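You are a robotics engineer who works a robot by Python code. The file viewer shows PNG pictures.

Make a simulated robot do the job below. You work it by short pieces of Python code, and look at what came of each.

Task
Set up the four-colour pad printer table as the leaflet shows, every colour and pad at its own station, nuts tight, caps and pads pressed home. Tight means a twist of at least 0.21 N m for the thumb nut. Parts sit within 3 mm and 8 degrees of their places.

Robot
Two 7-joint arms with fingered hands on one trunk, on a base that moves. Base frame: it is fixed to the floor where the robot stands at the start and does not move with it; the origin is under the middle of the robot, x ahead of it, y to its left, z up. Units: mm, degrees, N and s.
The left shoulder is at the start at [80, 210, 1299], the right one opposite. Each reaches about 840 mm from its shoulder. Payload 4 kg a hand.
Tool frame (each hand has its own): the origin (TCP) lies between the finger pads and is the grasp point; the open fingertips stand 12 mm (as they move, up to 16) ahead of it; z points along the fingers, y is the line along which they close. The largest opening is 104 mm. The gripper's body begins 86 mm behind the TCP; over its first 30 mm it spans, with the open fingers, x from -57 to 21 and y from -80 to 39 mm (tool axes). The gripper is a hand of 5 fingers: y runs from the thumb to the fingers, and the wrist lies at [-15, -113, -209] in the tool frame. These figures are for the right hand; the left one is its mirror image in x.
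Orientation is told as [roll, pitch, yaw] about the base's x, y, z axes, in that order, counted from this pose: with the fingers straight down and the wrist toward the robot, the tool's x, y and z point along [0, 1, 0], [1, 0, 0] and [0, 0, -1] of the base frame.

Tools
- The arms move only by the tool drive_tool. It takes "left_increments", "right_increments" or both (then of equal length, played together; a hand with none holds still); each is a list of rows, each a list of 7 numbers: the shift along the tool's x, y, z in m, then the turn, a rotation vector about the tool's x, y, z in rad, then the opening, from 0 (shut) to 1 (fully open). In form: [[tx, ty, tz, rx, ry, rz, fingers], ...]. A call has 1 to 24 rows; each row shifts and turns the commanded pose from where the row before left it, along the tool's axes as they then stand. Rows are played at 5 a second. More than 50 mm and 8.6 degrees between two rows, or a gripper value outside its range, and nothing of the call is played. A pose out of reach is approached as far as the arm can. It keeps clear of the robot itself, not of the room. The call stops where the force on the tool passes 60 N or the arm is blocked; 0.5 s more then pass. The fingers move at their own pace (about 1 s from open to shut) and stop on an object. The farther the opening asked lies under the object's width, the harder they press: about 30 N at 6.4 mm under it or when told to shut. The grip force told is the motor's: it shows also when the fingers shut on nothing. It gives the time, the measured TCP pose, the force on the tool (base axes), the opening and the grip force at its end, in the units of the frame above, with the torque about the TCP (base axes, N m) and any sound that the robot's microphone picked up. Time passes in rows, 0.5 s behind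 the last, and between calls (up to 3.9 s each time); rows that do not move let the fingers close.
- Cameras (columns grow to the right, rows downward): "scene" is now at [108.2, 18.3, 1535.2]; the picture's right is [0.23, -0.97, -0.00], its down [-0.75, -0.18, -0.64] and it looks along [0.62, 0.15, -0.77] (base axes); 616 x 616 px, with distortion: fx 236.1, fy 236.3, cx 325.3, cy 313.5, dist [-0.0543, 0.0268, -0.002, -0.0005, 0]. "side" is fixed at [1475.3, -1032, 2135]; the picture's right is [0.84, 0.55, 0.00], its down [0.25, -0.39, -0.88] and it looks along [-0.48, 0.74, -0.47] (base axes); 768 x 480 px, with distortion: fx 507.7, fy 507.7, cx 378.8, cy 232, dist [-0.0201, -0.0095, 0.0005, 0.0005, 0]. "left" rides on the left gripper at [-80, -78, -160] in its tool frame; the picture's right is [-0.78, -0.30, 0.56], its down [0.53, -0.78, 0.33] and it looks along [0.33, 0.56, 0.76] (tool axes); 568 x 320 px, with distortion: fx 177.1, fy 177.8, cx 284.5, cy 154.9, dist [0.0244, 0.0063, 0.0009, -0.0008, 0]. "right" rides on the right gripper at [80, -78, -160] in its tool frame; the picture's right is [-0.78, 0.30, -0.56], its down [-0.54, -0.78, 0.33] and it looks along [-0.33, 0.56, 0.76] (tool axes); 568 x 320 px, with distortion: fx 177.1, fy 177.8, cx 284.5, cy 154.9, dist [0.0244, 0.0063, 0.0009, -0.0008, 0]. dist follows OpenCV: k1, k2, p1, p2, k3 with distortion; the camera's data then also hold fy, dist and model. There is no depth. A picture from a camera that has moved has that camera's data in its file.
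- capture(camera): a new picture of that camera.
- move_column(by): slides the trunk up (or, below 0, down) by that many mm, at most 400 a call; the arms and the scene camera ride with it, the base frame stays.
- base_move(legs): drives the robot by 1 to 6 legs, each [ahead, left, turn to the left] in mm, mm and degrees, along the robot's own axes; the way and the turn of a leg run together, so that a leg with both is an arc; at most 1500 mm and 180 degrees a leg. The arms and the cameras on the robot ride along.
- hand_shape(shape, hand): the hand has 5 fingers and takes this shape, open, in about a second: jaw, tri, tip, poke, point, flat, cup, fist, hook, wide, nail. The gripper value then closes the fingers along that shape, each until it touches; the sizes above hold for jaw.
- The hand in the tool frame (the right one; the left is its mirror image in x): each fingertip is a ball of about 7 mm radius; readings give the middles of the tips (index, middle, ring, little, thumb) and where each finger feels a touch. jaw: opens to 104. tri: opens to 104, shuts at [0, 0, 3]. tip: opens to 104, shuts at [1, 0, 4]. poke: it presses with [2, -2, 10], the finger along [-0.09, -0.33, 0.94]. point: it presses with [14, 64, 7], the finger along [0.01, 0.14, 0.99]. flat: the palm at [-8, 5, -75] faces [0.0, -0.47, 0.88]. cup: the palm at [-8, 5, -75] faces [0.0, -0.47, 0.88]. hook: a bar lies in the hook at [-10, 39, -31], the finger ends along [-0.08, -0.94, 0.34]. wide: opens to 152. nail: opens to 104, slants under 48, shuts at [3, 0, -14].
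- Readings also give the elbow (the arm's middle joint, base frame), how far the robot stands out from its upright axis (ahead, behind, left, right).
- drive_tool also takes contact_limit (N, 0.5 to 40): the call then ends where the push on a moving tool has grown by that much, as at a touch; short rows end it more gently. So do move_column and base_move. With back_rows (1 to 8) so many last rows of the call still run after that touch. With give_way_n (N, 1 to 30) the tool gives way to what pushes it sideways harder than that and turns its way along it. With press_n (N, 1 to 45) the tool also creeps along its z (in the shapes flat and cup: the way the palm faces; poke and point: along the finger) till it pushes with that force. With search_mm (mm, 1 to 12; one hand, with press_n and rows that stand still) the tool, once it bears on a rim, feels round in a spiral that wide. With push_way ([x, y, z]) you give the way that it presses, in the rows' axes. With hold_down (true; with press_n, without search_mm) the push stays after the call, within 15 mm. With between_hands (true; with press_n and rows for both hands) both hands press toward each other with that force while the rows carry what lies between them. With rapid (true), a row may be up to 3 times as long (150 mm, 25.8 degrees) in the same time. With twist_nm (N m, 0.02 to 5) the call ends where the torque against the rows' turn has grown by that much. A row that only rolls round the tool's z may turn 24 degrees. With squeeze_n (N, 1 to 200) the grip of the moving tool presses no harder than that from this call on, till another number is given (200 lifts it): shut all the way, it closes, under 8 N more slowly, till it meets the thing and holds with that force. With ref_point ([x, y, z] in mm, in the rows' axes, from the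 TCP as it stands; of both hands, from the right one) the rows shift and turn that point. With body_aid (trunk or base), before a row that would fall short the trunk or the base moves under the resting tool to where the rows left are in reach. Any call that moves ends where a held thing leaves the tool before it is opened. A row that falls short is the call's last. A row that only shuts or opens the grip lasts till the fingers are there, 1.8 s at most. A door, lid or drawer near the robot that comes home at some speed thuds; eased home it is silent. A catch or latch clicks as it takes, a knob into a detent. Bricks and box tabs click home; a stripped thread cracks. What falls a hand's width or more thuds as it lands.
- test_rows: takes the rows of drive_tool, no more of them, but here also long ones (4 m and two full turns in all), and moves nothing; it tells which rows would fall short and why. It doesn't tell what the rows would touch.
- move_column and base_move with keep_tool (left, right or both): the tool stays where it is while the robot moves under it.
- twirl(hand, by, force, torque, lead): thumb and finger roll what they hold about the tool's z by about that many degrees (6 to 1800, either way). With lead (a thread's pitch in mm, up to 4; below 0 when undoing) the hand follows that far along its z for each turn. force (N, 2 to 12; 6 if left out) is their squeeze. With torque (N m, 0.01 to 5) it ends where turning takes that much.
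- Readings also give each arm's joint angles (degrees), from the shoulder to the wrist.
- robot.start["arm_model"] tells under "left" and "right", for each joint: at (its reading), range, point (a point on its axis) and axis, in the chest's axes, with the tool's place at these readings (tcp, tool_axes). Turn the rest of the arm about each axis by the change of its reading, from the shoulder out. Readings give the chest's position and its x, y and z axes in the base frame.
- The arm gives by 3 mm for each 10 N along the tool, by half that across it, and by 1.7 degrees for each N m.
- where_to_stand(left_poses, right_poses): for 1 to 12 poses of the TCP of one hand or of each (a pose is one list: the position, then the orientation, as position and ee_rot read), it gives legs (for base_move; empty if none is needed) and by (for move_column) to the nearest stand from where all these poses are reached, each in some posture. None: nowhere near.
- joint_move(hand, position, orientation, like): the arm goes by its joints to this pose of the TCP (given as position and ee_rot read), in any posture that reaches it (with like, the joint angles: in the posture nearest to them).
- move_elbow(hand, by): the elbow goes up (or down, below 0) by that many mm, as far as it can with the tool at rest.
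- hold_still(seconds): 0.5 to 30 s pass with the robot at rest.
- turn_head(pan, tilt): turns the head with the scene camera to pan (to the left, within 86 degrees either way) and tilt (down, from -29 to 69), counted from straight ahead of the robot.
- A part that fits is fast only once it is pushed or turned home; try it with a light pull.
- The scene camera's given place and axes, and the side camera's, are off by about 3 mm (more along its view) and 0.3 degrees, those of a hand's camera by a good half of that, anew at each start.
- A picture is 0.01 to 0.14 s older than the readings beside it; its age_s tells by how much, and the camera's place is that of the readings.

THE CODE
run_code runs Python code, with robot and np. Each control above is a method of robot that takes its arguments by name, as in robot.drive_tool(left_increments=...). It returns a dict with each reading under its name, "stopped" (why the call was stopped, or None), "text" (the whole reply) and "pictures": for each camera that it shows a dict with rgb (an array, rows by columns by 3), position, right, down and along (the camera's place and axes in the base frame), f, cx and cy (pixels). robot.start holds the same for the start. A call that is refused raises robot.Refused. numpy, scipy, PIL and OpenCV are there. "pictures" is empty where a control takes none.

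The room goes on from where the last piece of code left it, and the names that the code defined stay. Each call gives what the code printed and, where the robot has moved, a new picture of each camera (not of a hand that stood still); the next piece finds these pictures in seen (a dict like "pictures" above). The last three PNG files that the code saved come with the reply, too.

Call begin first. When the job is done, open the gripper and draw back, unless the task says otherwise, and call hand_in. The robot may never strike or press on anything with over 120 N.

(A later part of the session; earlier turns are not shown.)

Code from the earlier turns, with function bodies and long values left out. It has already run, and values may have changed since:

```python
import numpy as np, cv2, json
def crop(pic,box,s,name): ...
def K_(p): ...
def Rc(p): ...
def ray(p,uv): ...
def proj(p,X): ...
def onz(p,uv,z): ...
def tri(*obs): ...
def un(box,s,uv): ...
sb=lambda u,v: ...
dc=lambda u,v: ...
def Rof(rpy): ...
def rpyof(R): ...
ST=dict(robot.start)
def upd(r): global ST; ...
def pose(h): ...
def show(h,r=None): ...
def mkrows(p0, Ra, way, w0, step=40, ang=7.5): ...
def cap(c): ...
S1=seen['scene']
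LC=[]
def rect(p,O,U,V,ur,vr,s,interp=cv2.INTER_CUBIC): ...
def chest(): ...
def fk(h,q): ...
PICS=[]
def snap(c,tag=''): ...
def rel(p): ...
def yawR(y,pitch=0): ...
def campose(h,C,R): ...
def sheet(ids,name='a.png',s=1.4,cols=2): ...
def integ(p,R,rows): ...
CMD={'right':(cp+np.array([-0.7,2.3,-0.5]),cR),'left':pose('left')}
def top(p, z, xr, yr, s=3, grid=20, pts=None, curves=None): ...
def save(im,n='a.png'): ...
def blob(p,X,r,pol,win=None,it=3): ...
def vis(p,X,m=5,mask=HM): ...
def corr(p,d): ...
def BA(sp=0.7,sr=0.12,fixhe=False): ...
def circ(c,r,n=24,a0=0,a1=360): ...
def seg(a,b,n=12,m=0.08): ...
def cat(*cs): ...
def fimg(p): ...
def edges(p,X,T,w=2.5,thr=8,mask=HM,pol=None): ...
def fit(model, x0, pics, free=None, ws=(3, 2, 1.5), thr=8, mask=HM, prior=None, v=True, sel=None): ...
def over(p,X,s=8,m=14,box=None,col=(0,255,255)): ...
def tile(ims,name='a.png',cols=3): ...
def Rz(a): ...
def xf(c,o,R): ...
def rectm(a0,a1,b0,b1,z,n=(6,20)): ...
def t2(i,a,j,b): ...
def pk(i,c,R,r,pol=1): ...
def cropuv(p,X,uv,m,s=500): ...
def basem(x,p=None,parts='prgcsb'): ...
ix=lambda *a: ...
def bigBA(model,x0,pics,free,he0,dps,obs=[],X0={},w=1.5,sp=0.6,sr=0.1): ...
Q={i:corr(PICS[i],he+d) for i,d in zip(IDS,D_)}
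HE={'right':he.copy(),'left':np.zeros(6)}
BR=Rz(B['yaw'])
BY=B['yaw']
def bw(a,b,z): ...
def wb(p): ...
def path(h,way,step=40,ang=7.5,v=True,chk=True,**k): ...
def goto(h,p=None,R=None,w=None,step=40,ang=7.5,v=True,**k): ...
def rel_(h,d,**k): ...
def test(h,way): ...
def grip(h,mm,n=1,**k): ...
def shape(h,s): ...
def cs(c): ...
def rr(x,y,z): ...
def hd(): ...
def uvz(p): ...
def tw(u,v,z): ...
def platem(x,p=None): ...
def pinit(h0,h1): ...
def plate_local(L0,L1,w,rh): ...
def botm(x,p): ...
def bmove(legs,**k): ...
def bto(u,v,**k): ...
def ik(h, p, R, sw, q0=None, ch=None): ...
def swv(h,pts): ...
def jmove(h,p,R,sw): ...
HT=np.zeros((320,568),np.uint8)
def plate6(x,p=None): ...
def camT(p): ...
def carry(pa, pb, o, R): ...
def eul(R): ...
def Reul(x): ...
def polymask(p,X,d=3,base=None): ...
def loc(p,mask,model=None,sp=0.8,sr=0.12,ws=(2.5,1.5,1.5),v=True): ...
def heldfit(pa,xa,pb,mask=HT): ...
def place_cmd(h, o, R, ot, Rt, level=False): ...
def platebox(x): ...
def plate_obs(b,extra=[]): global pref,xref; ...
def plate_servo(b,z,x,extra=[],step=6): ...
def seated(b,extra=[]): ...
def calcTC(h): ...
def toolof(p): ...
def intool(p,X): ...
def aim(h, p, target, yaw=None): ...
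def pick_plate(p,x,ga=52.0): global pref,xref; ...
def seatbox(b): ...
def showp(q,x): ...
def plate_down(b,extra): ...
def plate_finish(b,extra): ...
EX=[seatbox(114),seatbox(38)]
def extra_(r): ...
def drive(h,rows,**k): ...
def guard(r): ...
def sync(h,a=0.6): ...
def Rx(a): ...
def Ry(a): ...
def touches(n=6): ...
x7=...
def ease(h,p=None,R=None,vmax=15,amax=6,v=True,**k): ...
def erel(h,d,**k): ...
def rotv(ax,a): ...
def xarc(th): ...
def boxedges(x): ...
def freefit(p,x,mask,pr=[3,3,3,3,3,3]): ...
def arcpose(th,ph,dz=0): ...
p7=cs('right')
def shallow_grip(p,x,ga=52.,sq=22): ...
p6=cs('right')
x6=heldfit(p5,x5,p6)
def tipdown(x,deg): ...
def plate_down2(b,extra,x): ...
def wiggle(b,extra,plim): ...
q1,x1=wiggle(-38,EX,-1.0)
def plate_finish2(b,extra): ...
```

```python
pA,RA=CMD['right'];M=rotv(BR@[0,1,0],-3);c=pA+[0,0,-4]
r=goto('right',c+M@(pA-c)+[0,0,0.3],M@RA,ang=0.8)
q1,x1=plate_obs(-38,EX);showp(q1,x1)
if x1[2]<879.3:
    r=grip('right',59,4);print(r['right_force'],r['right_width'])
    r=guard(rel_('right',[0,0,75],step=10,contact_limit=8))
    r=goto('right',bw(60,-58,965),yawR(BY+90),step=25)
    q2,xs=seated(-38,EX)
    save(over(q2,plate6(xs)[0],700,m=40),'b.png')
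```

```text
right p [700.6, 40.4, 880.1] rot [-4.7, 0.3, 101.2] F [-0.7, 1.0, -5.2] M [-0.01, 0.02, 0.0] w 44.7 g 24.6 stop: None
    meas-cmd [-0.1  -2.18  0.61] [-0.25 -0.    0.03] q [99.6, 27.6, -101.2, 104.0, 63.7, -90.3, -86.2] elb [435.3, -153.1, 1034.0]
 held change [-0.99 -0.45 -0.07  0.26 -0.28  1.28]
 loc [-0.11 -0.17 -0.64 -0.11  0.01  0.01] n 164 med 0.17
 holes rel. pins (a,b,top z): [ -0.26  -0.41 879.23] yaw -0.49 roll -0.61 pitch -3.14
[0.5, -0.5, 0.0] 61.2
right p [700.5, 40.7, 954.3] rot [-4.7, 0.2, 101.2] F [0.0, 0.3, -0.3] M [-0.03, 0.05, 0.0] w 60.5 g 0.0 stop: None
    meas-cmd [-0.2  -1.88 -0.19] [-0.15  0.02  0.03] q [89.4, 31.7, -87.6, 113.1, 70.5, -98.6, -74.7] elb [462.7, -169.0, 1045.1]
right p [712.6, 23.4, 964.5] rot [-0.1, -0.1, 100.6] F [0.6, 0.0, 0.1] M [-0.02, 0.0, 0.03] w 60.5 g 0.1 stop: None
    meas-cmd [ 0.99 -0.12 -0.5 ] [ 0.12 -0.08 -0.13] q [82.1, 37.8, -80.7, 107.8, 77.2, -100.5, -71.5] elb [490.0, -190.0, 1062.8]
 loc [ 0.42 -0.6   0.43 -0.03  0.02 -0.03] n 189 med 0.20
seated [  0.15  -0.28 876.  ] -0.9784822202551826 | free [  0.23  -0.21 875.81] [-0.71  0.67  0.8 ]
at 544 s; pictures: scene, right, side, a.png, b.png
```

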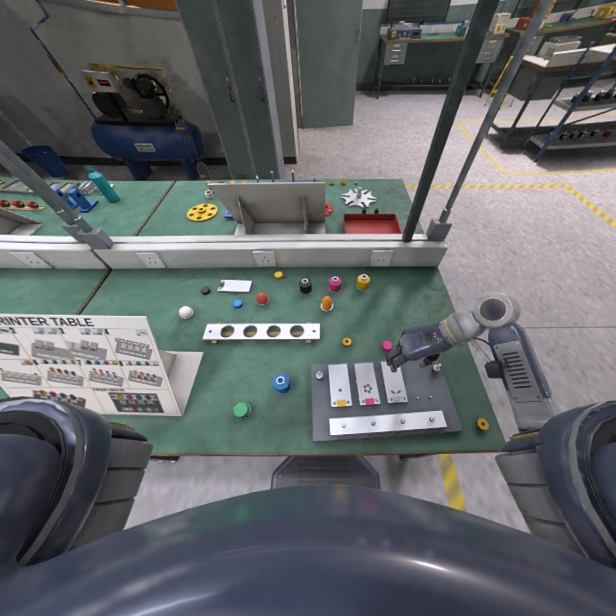

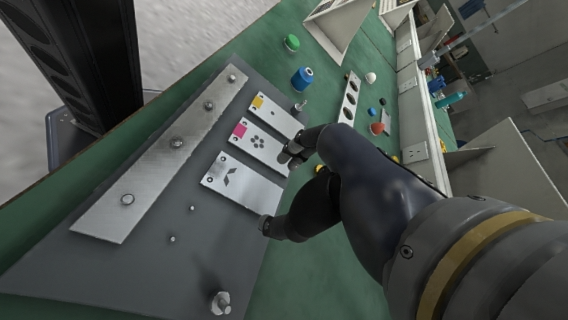

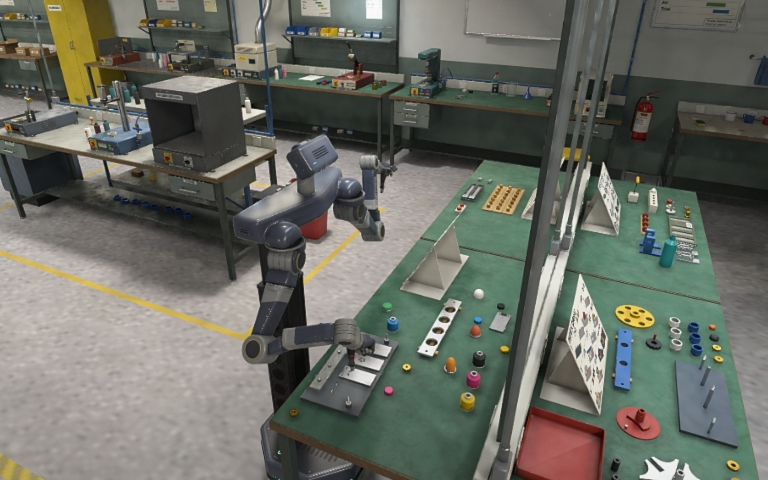

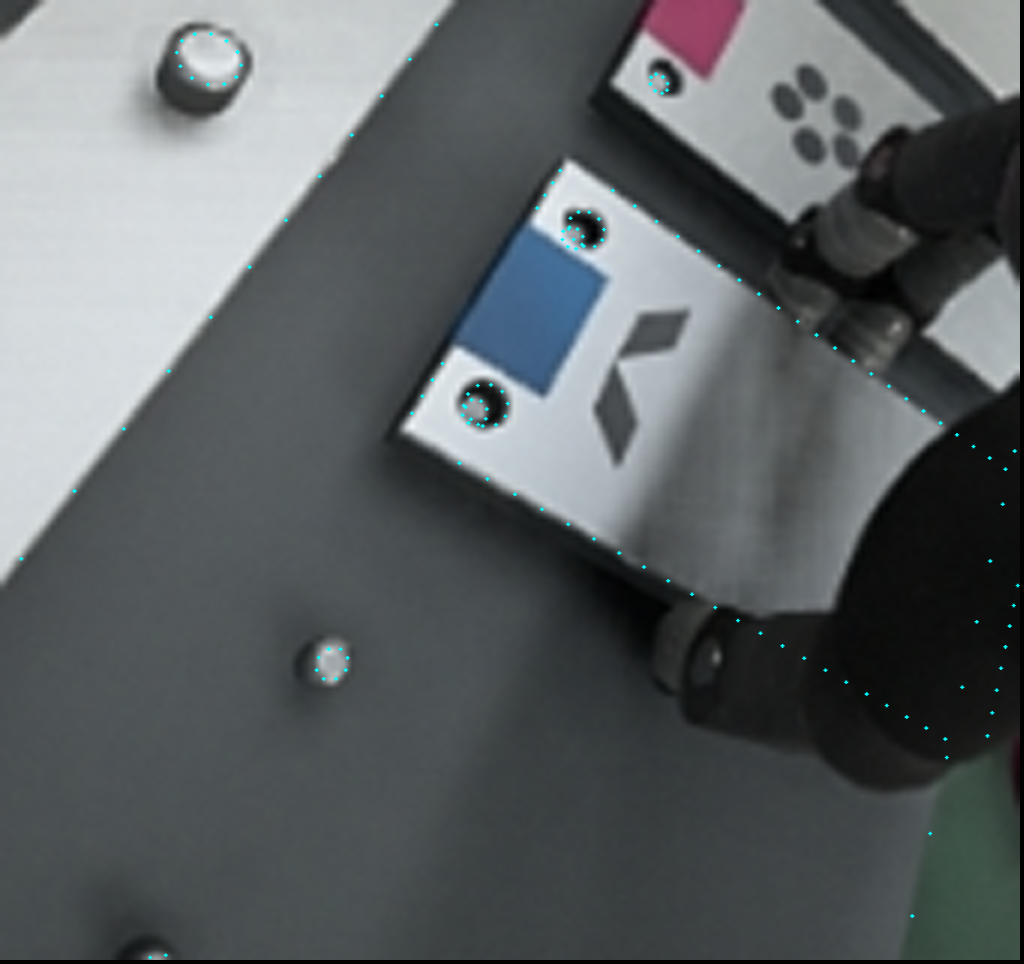

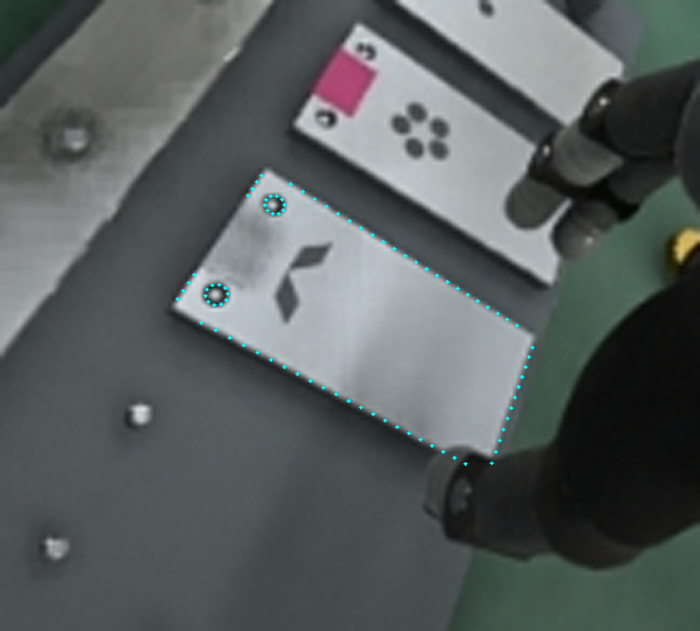

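```python
r=goto('right',[780,20,1010],yawR(60),w=66/104)
r=goto('right',[860,40,1010],yawR(15))
r=guard(bto(-90,740));sync('left',1)
def armclear(h):
    c,A=chest();t,R,pts,ax=fk(h,ST[h+'_joint angles']);P_=c+pts@A.T
    link=np.vstack([np.linspace(P_[1],P_[3],10),np.linspace(P_[3],P_[5],10),np.linspace(P_[5],c+A@t,10)])
    return leafdist(link)
LF=np.array([LC[2]+s*(LC[1]-LC[2])+t*(LC[0]-LC[1]) for s in np.linspace(0,1,20) for t in np.linspace(0,1,25)]+[tw(310-s*75,865,860+s*225) for s in np.linspace(0,1,12)])
def leafdist(X): return float(np.min(np.linalg.norm(X[:,None]-LF[None],axis=2)))
print('clear',armclear('right'),armclear('left'))
for p_,y in[([995,600,960],10),([999,616,862],4),([962,660,870],4)]:
    for sw in(0,30,60):
        q,e,m,el=ik('right',p_,yawR(y),sw);c,A=chest();P_=c+fk('right',q)[2]@A.T
        print(p_,sw,q.round(),round(e),round(m),round(leafdist(np.vstack([np.linspace(P_[1],P_[3],10),np.linspace(P_[3],P_[5],10)]))))
print(swv('right',fk('right',ST['right_joint angles'])[2]))
```

```text
right p [779.9, 20.0, 1009.3] rot [0.1, 0.0, 60.0] F [-0.1, -0.1, 0.3] M [-0.01, -0.01, -0.02] w 65.3 g 0.0 stop: None
    meas-cmd [-0.1  0.  -0.7] [0.05 0.09 0.  ] q [78.2, 37.5, -70.7, 113.3, 64.8, -90.2, -34.6] elb [498.5, -181.9, 1055.8]
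right p [861.2, 40.0, 1008.6] rot [0.1, 0.1, 14.6] F [0.3, -0.3, 0.5] M [0.0, -0.02, 0.03] w 65.3 g 0.1 stop: None
    meas-cmd [ 1.2 -0.  -1.4] [ 0.07  0.12 -0.4 ] q [58.8, 36.2, -67.2, 111.7, 28.1, -85.3, 16.3] elb [552.9, -153.8, 1053.4]
base [355.0, 529.3, 6.7] [-85.33 736.8 ] None
clear 288.95180315840673 226.03686586811855
[995, 600, 960] 0 [-22.  46.   0.  57. -12. -69.  19.] 0 46 144
[995, 600, 960] 30 [ -4.  51. -38.  57.   9. -69.  35.] 0 46 182
[995, 600, 960] 60 [  6.  63. -70.  57.  30. -64.  49.] 0 51 202
[999, 616, 862] 0 [-24.  47.   0.  38. -20. -53.  35.] 0 36 134
[999, 616, 862] 30 [-12.  50. -37.  38.   1. -55.  47.] 0 36 161
[999, 616, 862] 60 [ -5.  57. -69.  38.  22. -53.  59.] 0 36 176
[962, 660, 870] 0 [-31.  45.   0.  42. -23. -58.  41.] 0 40 97
[962, 660, 870] 30 [-17.  49. -38.  42.  -2. -60.  53.] 0 40 121
[962, 660, 870] 60 [ -9.  57. -70.  42.  20. -58.  66.] 0 40 135
34.32258923509028
at 553 s; pictures: scene, right, left, side
```

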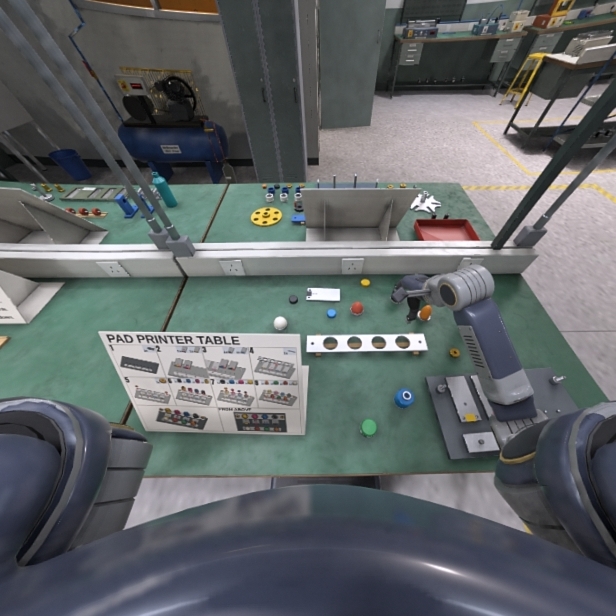

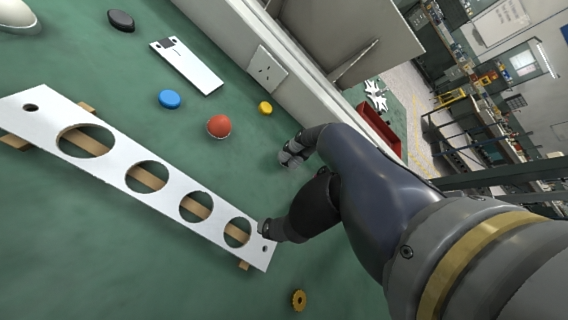

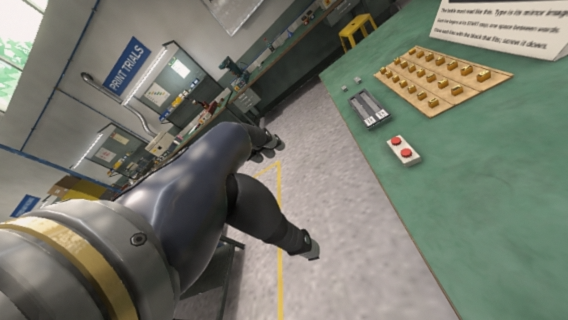

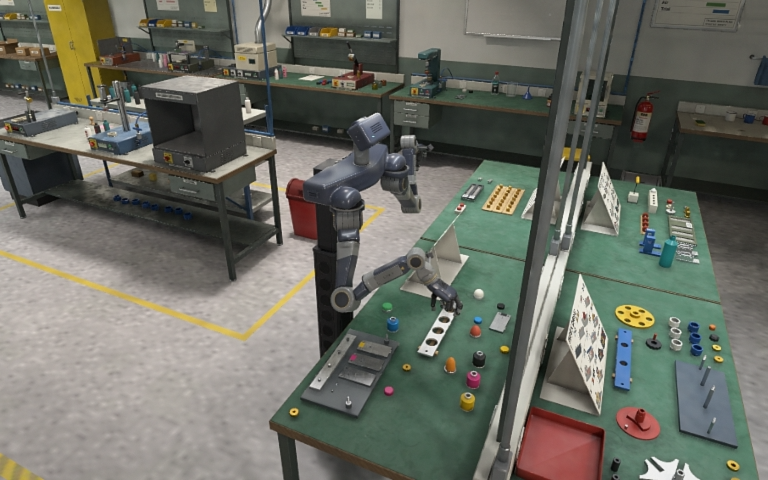

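```python
SV=[]
SV.append(cs('right'))
for t,y in[([900,330,990],10),([980,330,980],10),([900,480,990],10),([990,500,980],8),([985,600,960],4),([990,615,915],4)]:
    r=goto('right',t,yawR(y),v=False);sync('right',.5);SV.append(cs('right'));print(SV[-1]['id'],round(armclear('right')),r['right_elbow'])
save(top(SV[-2],859,(900,1080),(520,780),4,grid=10),'a.png')
```

```text
132 346 [551.8, 181.3, 1054.2]
133 378 [608.9, 178.0, 1092.7]
134 210 [626.4, 228.8, 1073.5]
135 249 [678.7, 259.6, 1107.6]
136 182 [700.1, 330.6, 1124.5]
137 169 [696.9, 347.6, 1117.0]
at 563 s; pictures: scene, right, side, a.png
```

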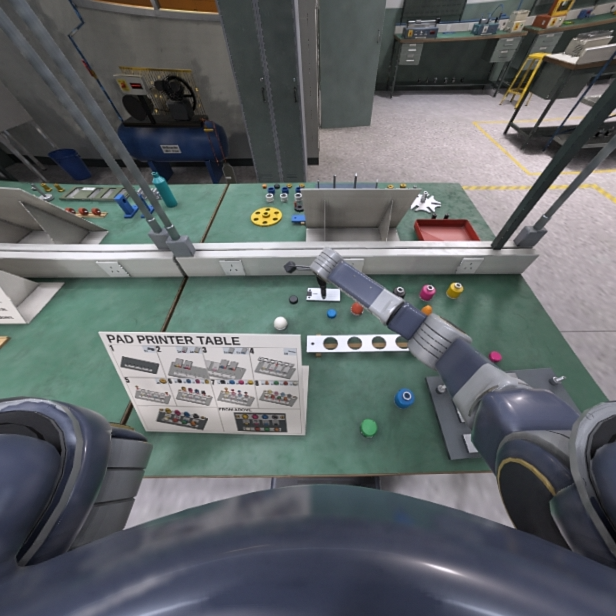

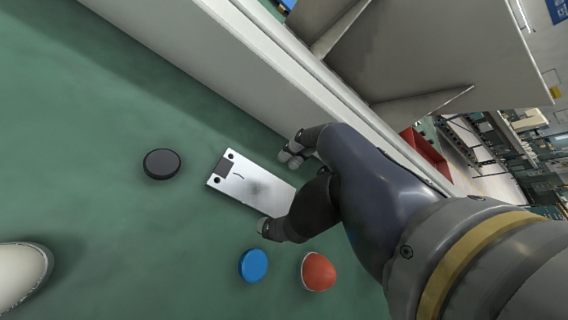

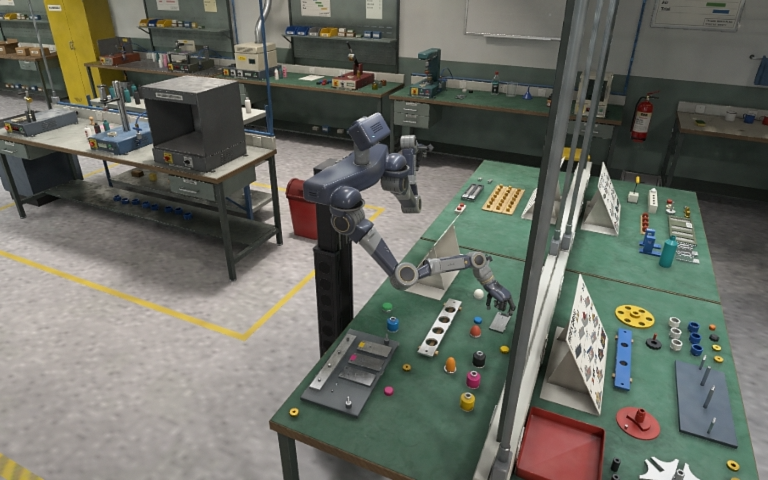

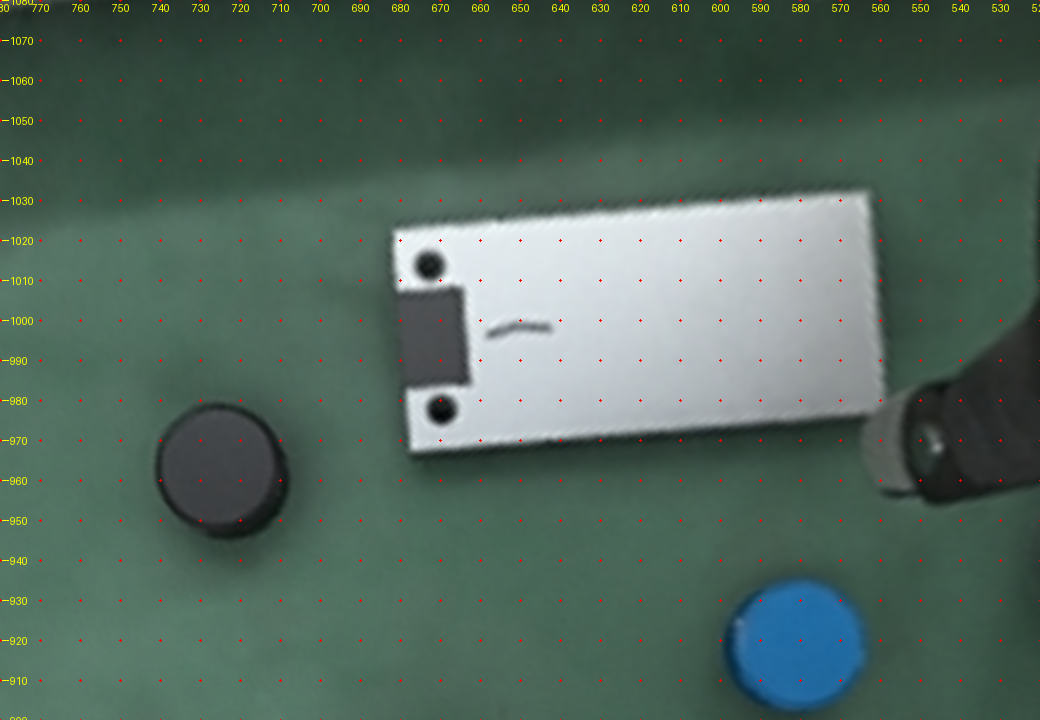

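```python
def circm(pol=0,n=32):
    def m(x,p): c=circ(x[:3],x[3],n);return c[0],c[1],np.full(n,pol)
    return m
xk=fit(plate6,[996,671,859,-85.4,0,0],SV[-3:],[0,1,2,3],mask=HT)
kc=fit(circm(1),[962,724.5,864,14.3],SV[-3:],mask=HT,ws=(2,1.5,1.2),thr=5)
bc=fit(circm(1),[918,581,864,15],SV[-4:],mask=HT,ws=(2,1.5,1.2),thr=5)
mc=fit(circm(1),[820,53,864,15],[Q[i] for i in(6,7,10,14,15,17,18,19)],ws=(4,2,1.5,1.2),thr=5)
tile([over(p,circm()(kc,p)[0],400) for p in SV[-3:]]+[over(p,circm()(bc,p)[0],400) for p in SV[-3:]]+[over(Q[i],circm()(mc,0)[0],400) for i in(7,14,17)])
```

```text
fit [995.85 671.28 857.87 -85.41   0.     0.  ] sd [0.12 0.07 0.28 0.09] n [84, 77, 62] med px 0.20
 fit [962.69 725.01 862.23  13.84] sd [0.09 0.11 0.31 0.04] n [32, 32, 32] med px 0.17
 fit [918.74 581.18 859.14  15.71] sd [0.1  0.12 0.35 0.07] n [25, 22, 31, 31] med px 0.36
 fit [818.55  54.25 861.83  15.66] sd [0.2  0.08 0.3  0.06] n [27, 24, 29, 19, 25, 28, 30, 29] med px 0.16
at 563 s; pictures: a.png
```

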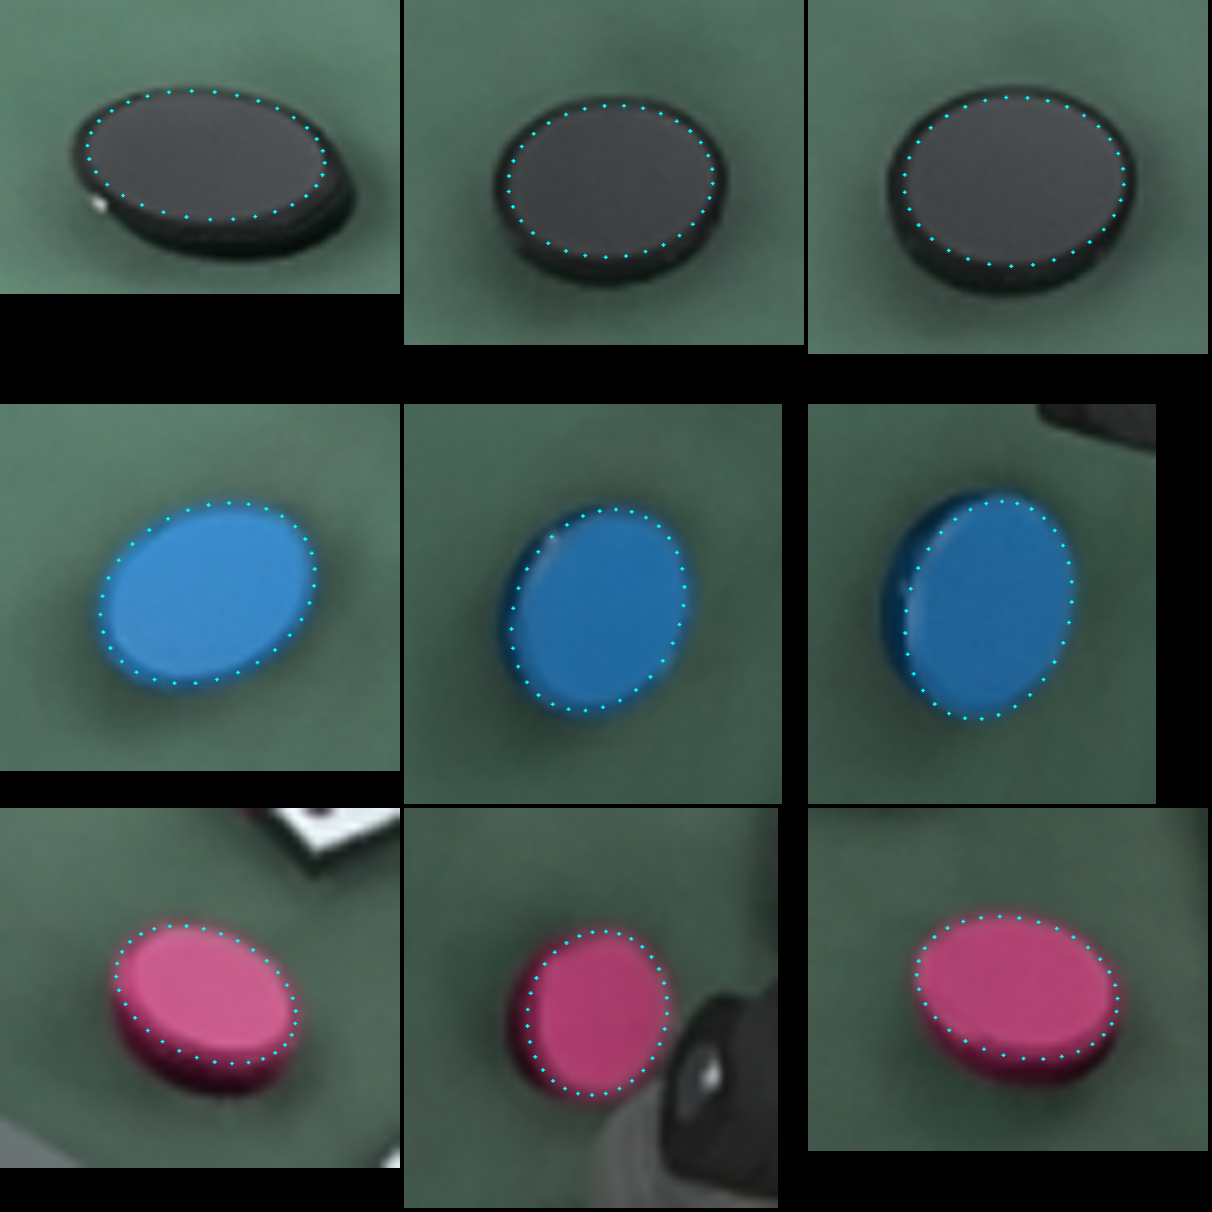

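```python
p=SV[-1];x1=fit(plate6,[*xk[:2],859,xk[3],0,0],[p],[0,1,3],mask=HT)
kc1=fit(circm(1),[*kc[:2],863.4,13.9],[p],[0,1],mask=HT,ws=(2,1.5,1.2),thr=5)
p5,x5=shallow_grip(p,x1)
pA,RA=pose('right')[0]*[0,0,1]+CMD['right'][0]*[1,1,0],CMD['right'][1]
PHI=7.2;Ryw=Rz(x5[3]);Rp=Ryw@Ry(PHI)
far=np.array([kc1[0],kc1[1],850])+Ryw@[14+108*np.cos(np.radians(PHI)),0,0]
op=far+Rp@[-111,0,9.];M=Rp@Reul(x5).T
pt=op+M@(pA-x5[:3]);Rt=M@RA;print(pt-pA)
r=path('right',[(pA+[0,0,6],RA,None,3),(pA+[0,0,14],Rt,None,4),(pt+[0,0,6],Rt,None,9),(pt+[0,0,0],Rt,None,2)],ang=3.5);print(r.get('right_touch'))
r=grip('right',66,3)
p=cs('right');xp=np.r_[op,eul(Rp)];xp=fit(plate6,xp,[p],[0,1,3],mask=HT,ws=(5,3,2,1.5));print(intool(p,xp[:3]+Reul(xp)@[52,0,0]),armclear('right'))
tile([over(p,plate6(xp)[0],5,box=(130,70,370,260))])
```

```text
fit [995.46 671.6  859.   -85.44   0.     0.  ] sd [0.13 0.12 0.14] n [62] med px 0.16
 fit [962.59 724.9  863.4   13.9 ] sd [0.09 0.1 ] n [32] med px 0.13
 fit [995.1  671.64 859.   -85.33   0.     0.  ] sd [0.12 0.09 0.15] n [50] med px 0.17
right p [997.6, 617.6, 861.9] rot [-0.1, -0.5, 4.7] F [0.4, 0.2, -0.3] M [-0.01, 0.03, -0.02] w 61.3 g 0.0 stop: stopped in row 9 (right hand): the force on the tool changed by as much as was asked; the commanded pose now lies on the row's line, as far along as the tool got
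    meas-cmd [-1.25  0.09 -0.  ] [-0.11  0.09 -0.29] q [-5.6, 53.3, -58.2, 40.6, 13.4, -54.1, 54.6] elb [689.9, 366.0, 1110.8]
right p [997.9, 618.7, 861.2] rot [0.0, -0.1, 4.7] F [-2.3, -1.2, 6.1] M [-0.02, 0.34, 0.03] w 50.8 g 22.1 stop: None
[[9.0, 27.1, 4.4], [-9.3, 26.4, 3.0], None, None, [1.1, -32.8, 6.1]]
 fit [992.2  669.65 859.   -85.39   0.     0.  ] sd [0.1  0.09 0.23] n [44] med px 0.16
in tool [52.56 -1.15  1.84]
[-28.65  43.28   7.24]
right p [970.3, 661.6, 868.3] rot [7.1, -0.5, 4.8] F [0.3, 0.5, -2.9] M [0.0, 0.06, 0.01] w 46.8 g 22.5 stop: None
    meas-cmd [ 0.1   0.82 -0.14] [-0.11  0.13 -0.11] q [-6.9, 50.2, -55.7, 46.3, 12.4, -53.7, 59.1] elb [678.8, 368.9, 1098.6]
[[8.5, 26.4, 4.1], [-7.8, 27.0, 3.8], None, None, [-0.1, -28.6, 3.5]]
 fit [965.71 714.79 872.84 -85.3    0.     7.2 ] sd [0.11 0.1  0.21] n [44] med px 0.19
[ 1.11 -1.19  1.49] 148.25994601631763
at 578 s; pictures: scene, right, side, a.png
```

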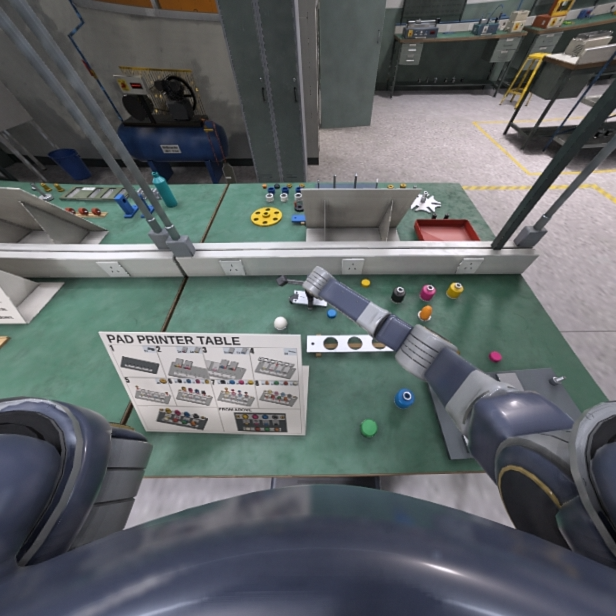

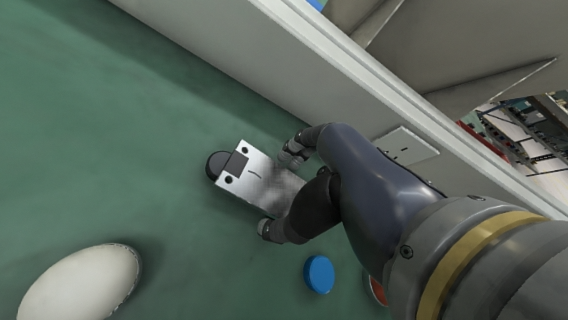

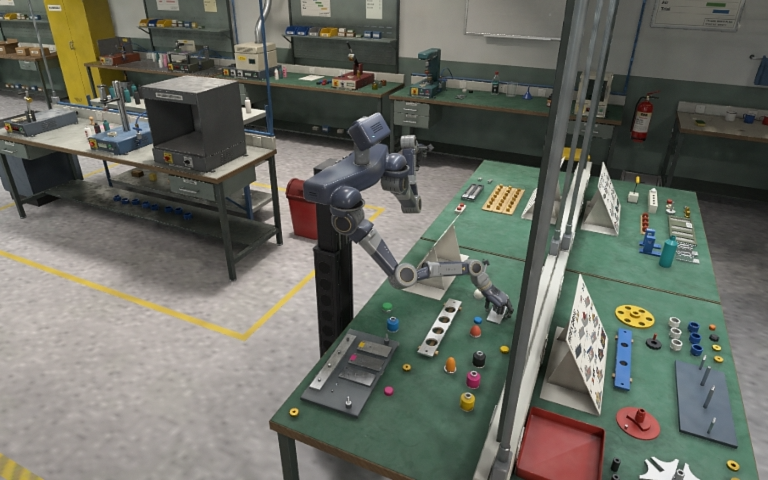

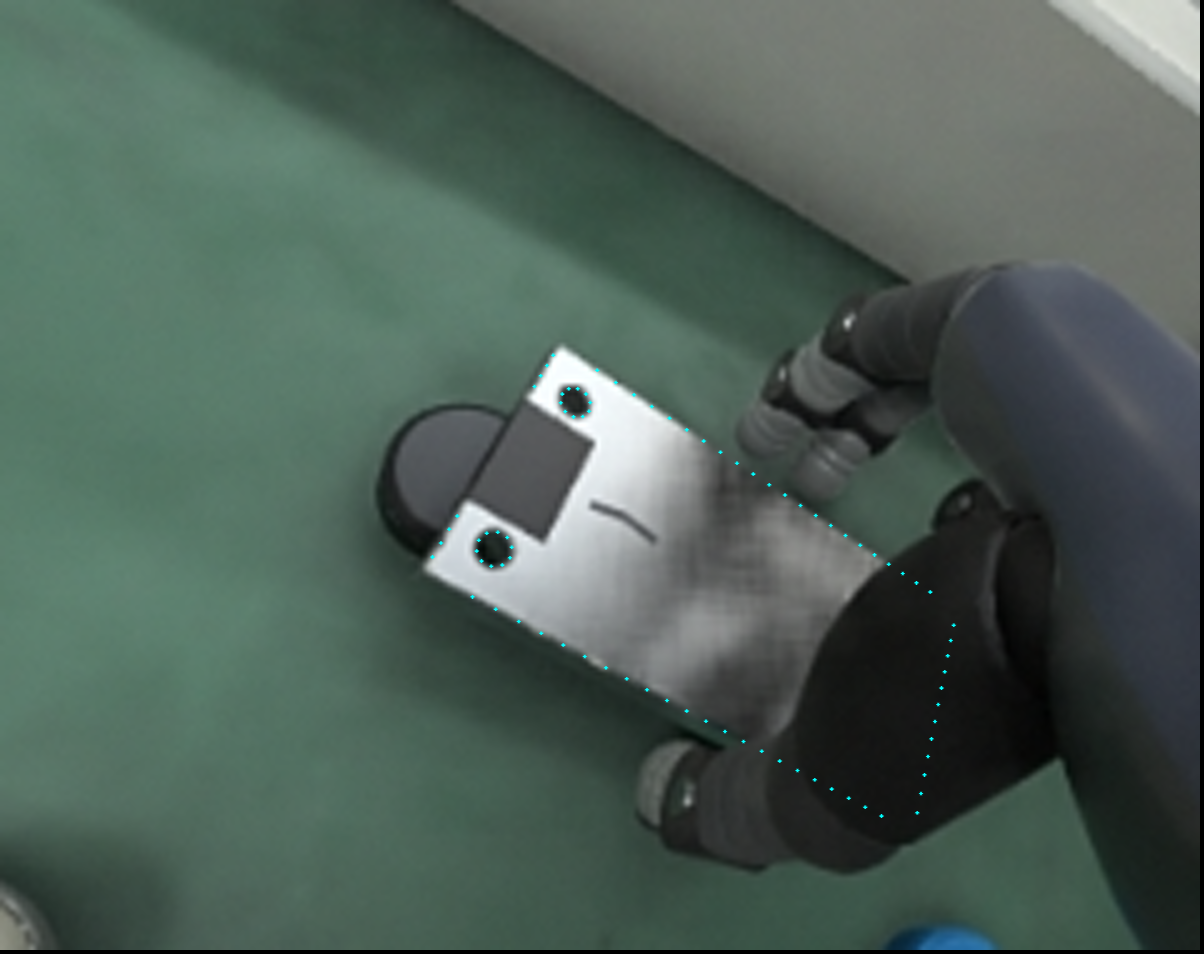

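```python
R=CMD['right'][1]
r=guard(goto('right',CMD['right'][0]+R@[0.9,-1.0,3.7],R@Rx(0.4),w=60/104,step=1.2,contact_limit=5))
r=grip('right',0,4,squeeze_n=25);show('right');print(r.get('right_touch'))
p5=cs('right');x5=fit(plate6,xp,[p5],[0,1,3],mask=HT,ws=(4,3,2,1.5));it=intool(p5,x5[:3]+Reul(x5)@[52,0,0]);print('in tool',it)
assert it[2]<-1
pA,RA=CMD['right']
r=ease('right',pA+[0,0,20],yawR(x5[3]+90),vmax=5,amax=2);print(r.get('right_touch'))
p6=cs('right');x6=heldfit(p5,x5,p6);print(x6);pref,xref=p6,x6
r=ease('right',[pA[0],pA[1]-20,935],vmax=10)
r=ease('right',[840,400,935],yawR(50),vmax=18);print(r.get('right_touch'))
p7=cs('right');x7=heldfit(p6,x6,p7)
tile([over(p,plate6(x)[0],600,box=(210,130,340,250)) for p,x in((p6,x6),(p7,x7))])
print('leg',uvz(onz(S1,(473,446),0)))
```

```text
right p [969.3, 662.5, 865.7] rot [7.0, -0.5, 4.8] F [-0.1, -0.4, -0.1] M [0.01, 0.03, -0.01] w 59.2 g 0.0 stop: None
    meas-cmd [0.17 0.45 0.83] [-0.18 -0.27 -0.16] q [-7.4, 50.1, -55.6, 45.5, 12.2, -53.1, 59.4] elb [677.1, 371.4, 1098.4]
right p [969.3, 662.4, 865.6] rot [7.1, -0.4, 4.8] F [0.8, -0.7, 0.1] M [0.03, 0.01, 0.01] w 45.5 g 25.1 stop: None
[[8.0, 27.9, 4.4], [-8.6, 28.0, 3.9], None, None, [-0.2, -27.9, 2.7]]
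 fit [966.31 714.1  872.84 -85.21   0.     7.2 ] sd [0.12 0.11 0.26] n [45] med px 0.25
in tool [ 0.12  0.77 -0.  ]
Traceback (most recent call last):
  File "code69", line 6, in <module>
    assert it[2]<-1
           ^^^^^^^^
AssertionError
at 583 s; pictures: scene, right, side
```

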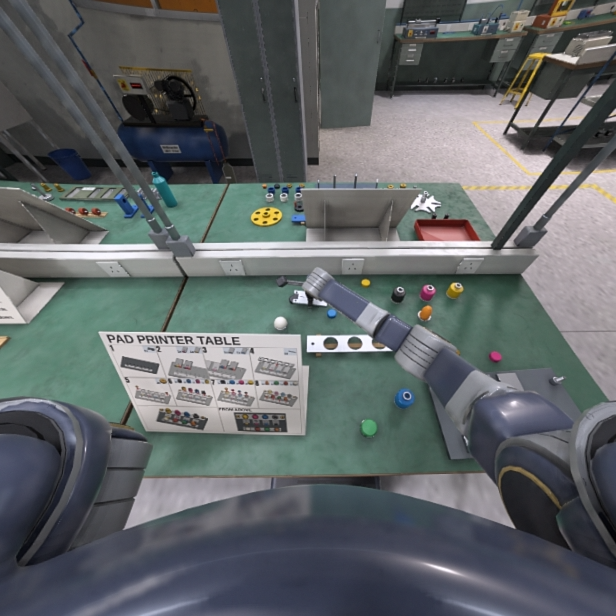

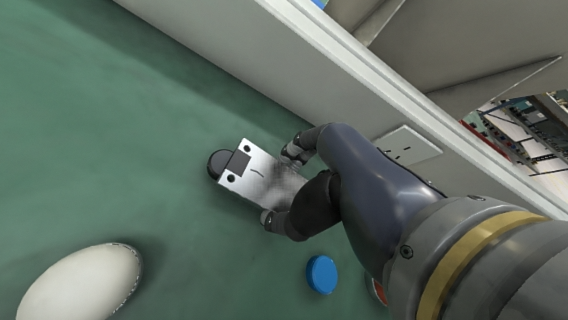

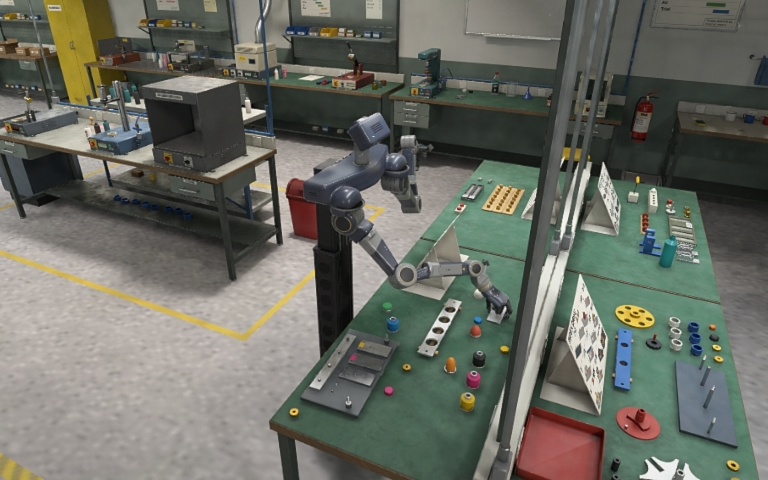

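```python
xf1=freefit(p5,x5,HT,pr=[3,3,4,3,.5,1])
pb=[p for p in PICS if p['cam']=='right' and np.linalg.norm(p['tp']-[832.4,-30.4,866.2])<0.3][0];pb=corr(pb,HE['right'])
xf2=freefit(pb,np.array([782.17,-40.71,875.31,11.25,0,8.5]),HT,pr=[3,3,4,3,.5,1])
for p,x in((p5,xf1),(pb,xf2)): print(proj(p,x[:3]+Reul(x)@[0,18,0]),proj(p,x[:3]+Reul(x)@[0,-18,0]),p['tips'][0],p['tips'][4])
tile([over(p,plate6(x)[0],700,box=(210,130,340,250)) for p,x in((p5,xf1),(pb,xf2))])
```

```text
fit [965.61 713.99 874.17 -84.87   0.16   7.49] sd [0.41 0.11 0.88 0.28 0.56 0.74] n [45] med px 0.08
   centre of top in tool [ 1.23  0.37 -1.07]
 fit [782.25 -41.16 876.29  11.36   0.14   8.79] sd [0.11 0.37 0.81 0.23 0.51 0.7 ] n [45] med px 0.07
   centre of top in tool [ 1.04 -0.23 -2.82]
[246.83 148.54] [230.93 177.97] [7.8, 31.7, 4.1] [0.6, -32.6, 3.0]
[247.63 148.3 ] [231.42 177.73] [8.3, 31.8, 4.0] [-0.1, -33.4, 3.1]
at 583 s; pictures: a.png
```

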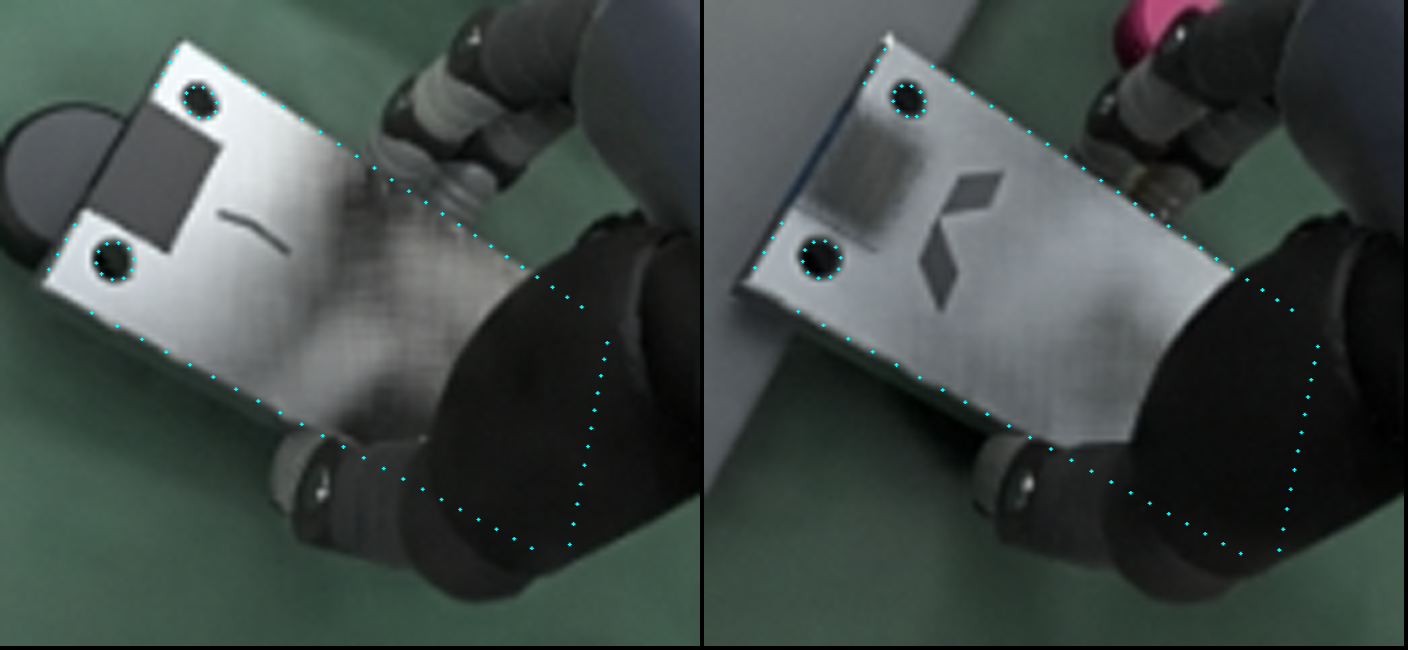

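```python
x5=fit(plate6,[*xf1[:2],874.2,xf1[3],0,7.3],[p5],[0,1,3],mask=HT)
pA,RA=CMD['right']
r=ease('right',pA+[0,0,20],yawR(x5[3]+90),vmax=5,amax=2);print(r.get('right_touch'))
p6=cs('right');x6=heldfit(p5,x5,p6);print(x6);pref,xref=p6,x6
r=ease('right',[pA[0],pA[1]-20,935],vmax=10)
r=ease('right',[840,400,935],yawR(50),vmax=18);print(r.get('right_touch'))
p7=cs('right');x7=heldfit(p6,x6,p7)
tile([over(p,plate6(x)[0],600,box=(210,130,340,250)) for p,x in((p6,x6),(p7,x7))])
print('leg',uvz(onz(S1,(473,446),0)))
```

```text
fit [965.59 713.98 874.2  -84.89   0.     7.3 ] sd [0.09 0.1  0.24] n [45] med px 0.14
right p [968.4, 663.1, 886.1] rot [0.2, 0.1, 5.1] F [-0.1, -0.4, -4.8] M [-0.01, -0.05, 0.0] w 45.1 g 25.3 stop: None
    meas-cmd [-0.73  1.05  1.23] [ 0.19  0.12 -0.01] q [-10.7, 54.1, -56.2, 44.1, 11.8, -60.9, 58.0] elb [684.9, 386.6, 1111.8]
[[8.7, 28.2, 4.4], [-8.8, 27.9, 4.7], None, None, [0.0, -27.6, 3.3]]
 held change [-0.07 -0.01 -0.06  0.03 -0.1  -1.29]
[965.51 715.23 885.28 -84.72  -0.66  -0.92]
right p [967.7, 642.7, 935.1] rot [0.2, 0.1, 5.1] F [-0.1, -0.7, -5.9] M [0.0, -0.03, 0.02] w 45.1 g 24.5 stop: None
    meas-cmd [-1.43  0.65  0.1 ] [ 0.19  0.12 -0.01] q [-4.5, 54.9, -56.6, 55.7, 13.7, -69.4, 54.9] elb [695.1, 362.5, 1116.7]
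right p [839.6, 398.6, 935.7] rot [0.0, 0.2, 49.9] F [-0.3, 0.5, -5.3] M [0.02, -0.04, 0.02] w 44.1 g 25.9 stop: None
    meas-cmd [-0.4 -1.4  0.7] [-0.15  0.13 -0.1 ] q [67.3, 33.5, -75.4, 99.8, 50.3, -73.1, -27.1] elb [522.7, 181.0, 1048.6]
[[8.5, 28.1, 4.4], [-8.0, 27.6, 3.5], None, None, [0.9, -27.8, 3.6]]
 held change [-0.82  0.04 -0.12  0.06 -0.59  0.9 ]
leg [ 57.32 -31.16   0.  ]
at 594 s; pictures: scene, right, side, a.png
```

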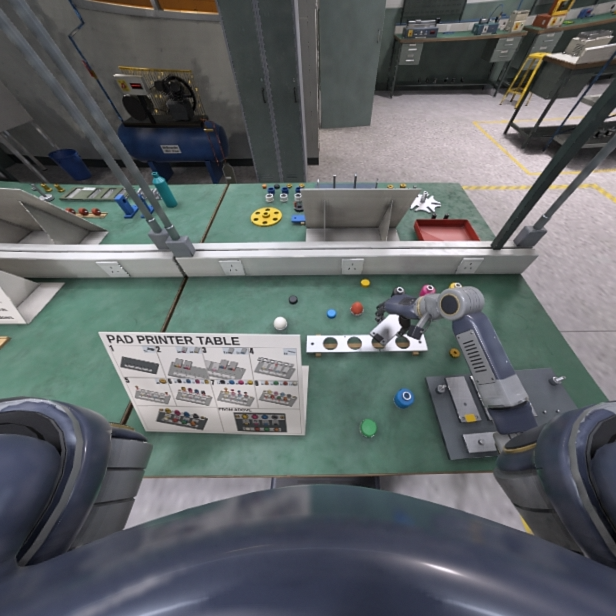

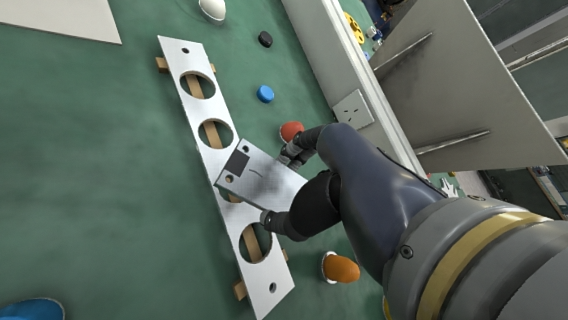

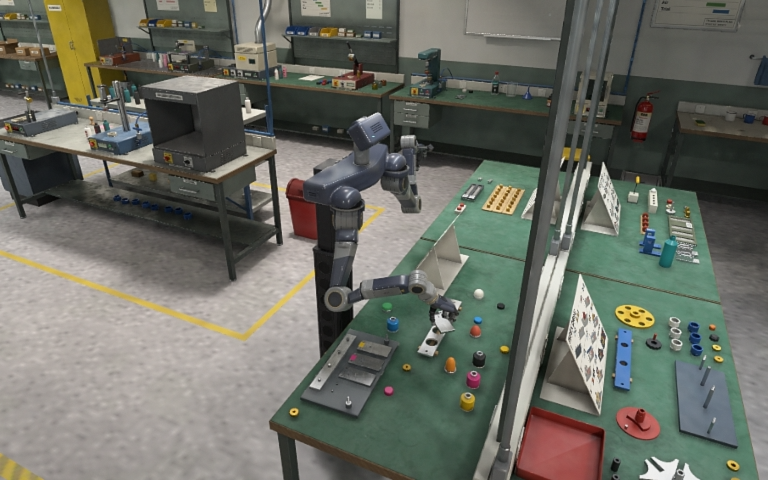

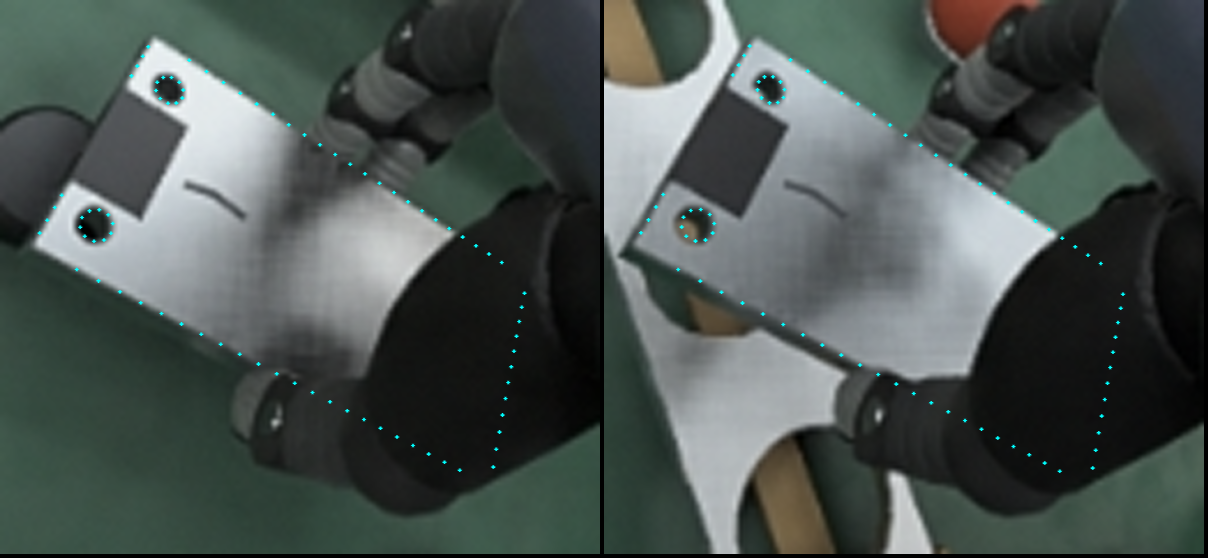

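```python
r=guard(bto(-190,390));print(r.get('right_touch'),r['right_width'])
EX=[seatbox(114),seatbox(38),seatbox(-38)]
p7=cs('right');x7=heldfit(pref,xref,p7)
pt,Rt=place_cmd('right',x7[:3],Reul(x7),bw(0,-114,930),BR)
r=ease('right',pt,Rt,vmax=14,amax=5);print(r.get('right_touch'))
q1,x1=plate_obs(-114,EX)
q1,x1=plate_servo(-114,897,x1,EX);showp(q1,x1)
```

```text
base [296.4, 172.0, 7.2] [-188.25  389.67] None
[[8.9, 27.6, 4.2], [-9.0, 28.1, 5.7], None, None, [-0.1, -28.1, 2.2]] 43.7
 held change [-0.48 -0.21 -0.12  0.39 -0.11  1.37]
right p [715.4, -32.3, 927.8] rot [0.2, -0.1, 100.2] F [0.3, 0.8, -4.7] M [0.01, 0.02, -0.02] w 43.8 g 24.8 stop: None
    meas-cmd [-0.12  1.13 -1.11] [-0.02  0.1  -0.04] q [74.5, 44.6, -78.2, 89.3, 81.1, -94.0, -82.3] elb [466.3, -228.2, 1081.9]
[[9.1, 27.6, 4.6], [-8.8, 28.7, 5.0], None, None, [0.9, -27.2, 2.6]]
 held change [-0.3  -0.33 -0.05  0.2  -0.08  1.79]
 loc [-0.21  0.09  0.33  0.01  0.09 -0.08] n 176 med 0.20
 holes rel. pins (a,b,top z): [  0.43   0.27 929.79] yaw -0.19 roll -0.45 pitch 0.77
right p [715.3, -32.4, 895.7] rot [0.1, -0.3, 100.0] F [0.0, 0.9, -5.6] M [-0.02, 0.01, -0.02] w 43.8 g 24.6 stop: None
    meas-cmd [ 0.18  1.22 -0.42] [ 0.2   0.04 -0.42] q [75.2, 42.5, -81.1, 85.8, 79.2, -90.8, -86.1] elb [462.1, -218.1, 1073.5]
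 held change [-0.38 -0.45 -0.08  0.12 -0.55  1.95]
 loc [-1.38 -0.18  0.08  0.04  0.05 -0.09] n 168 med 0.18
 holes rel. pins (a,b,top z): [  0.32   0.96 897.24] yaw -0.29 roll -0.97 pitch 0.97
at 606 s; pictures: scene, right, left, side, a.png
```

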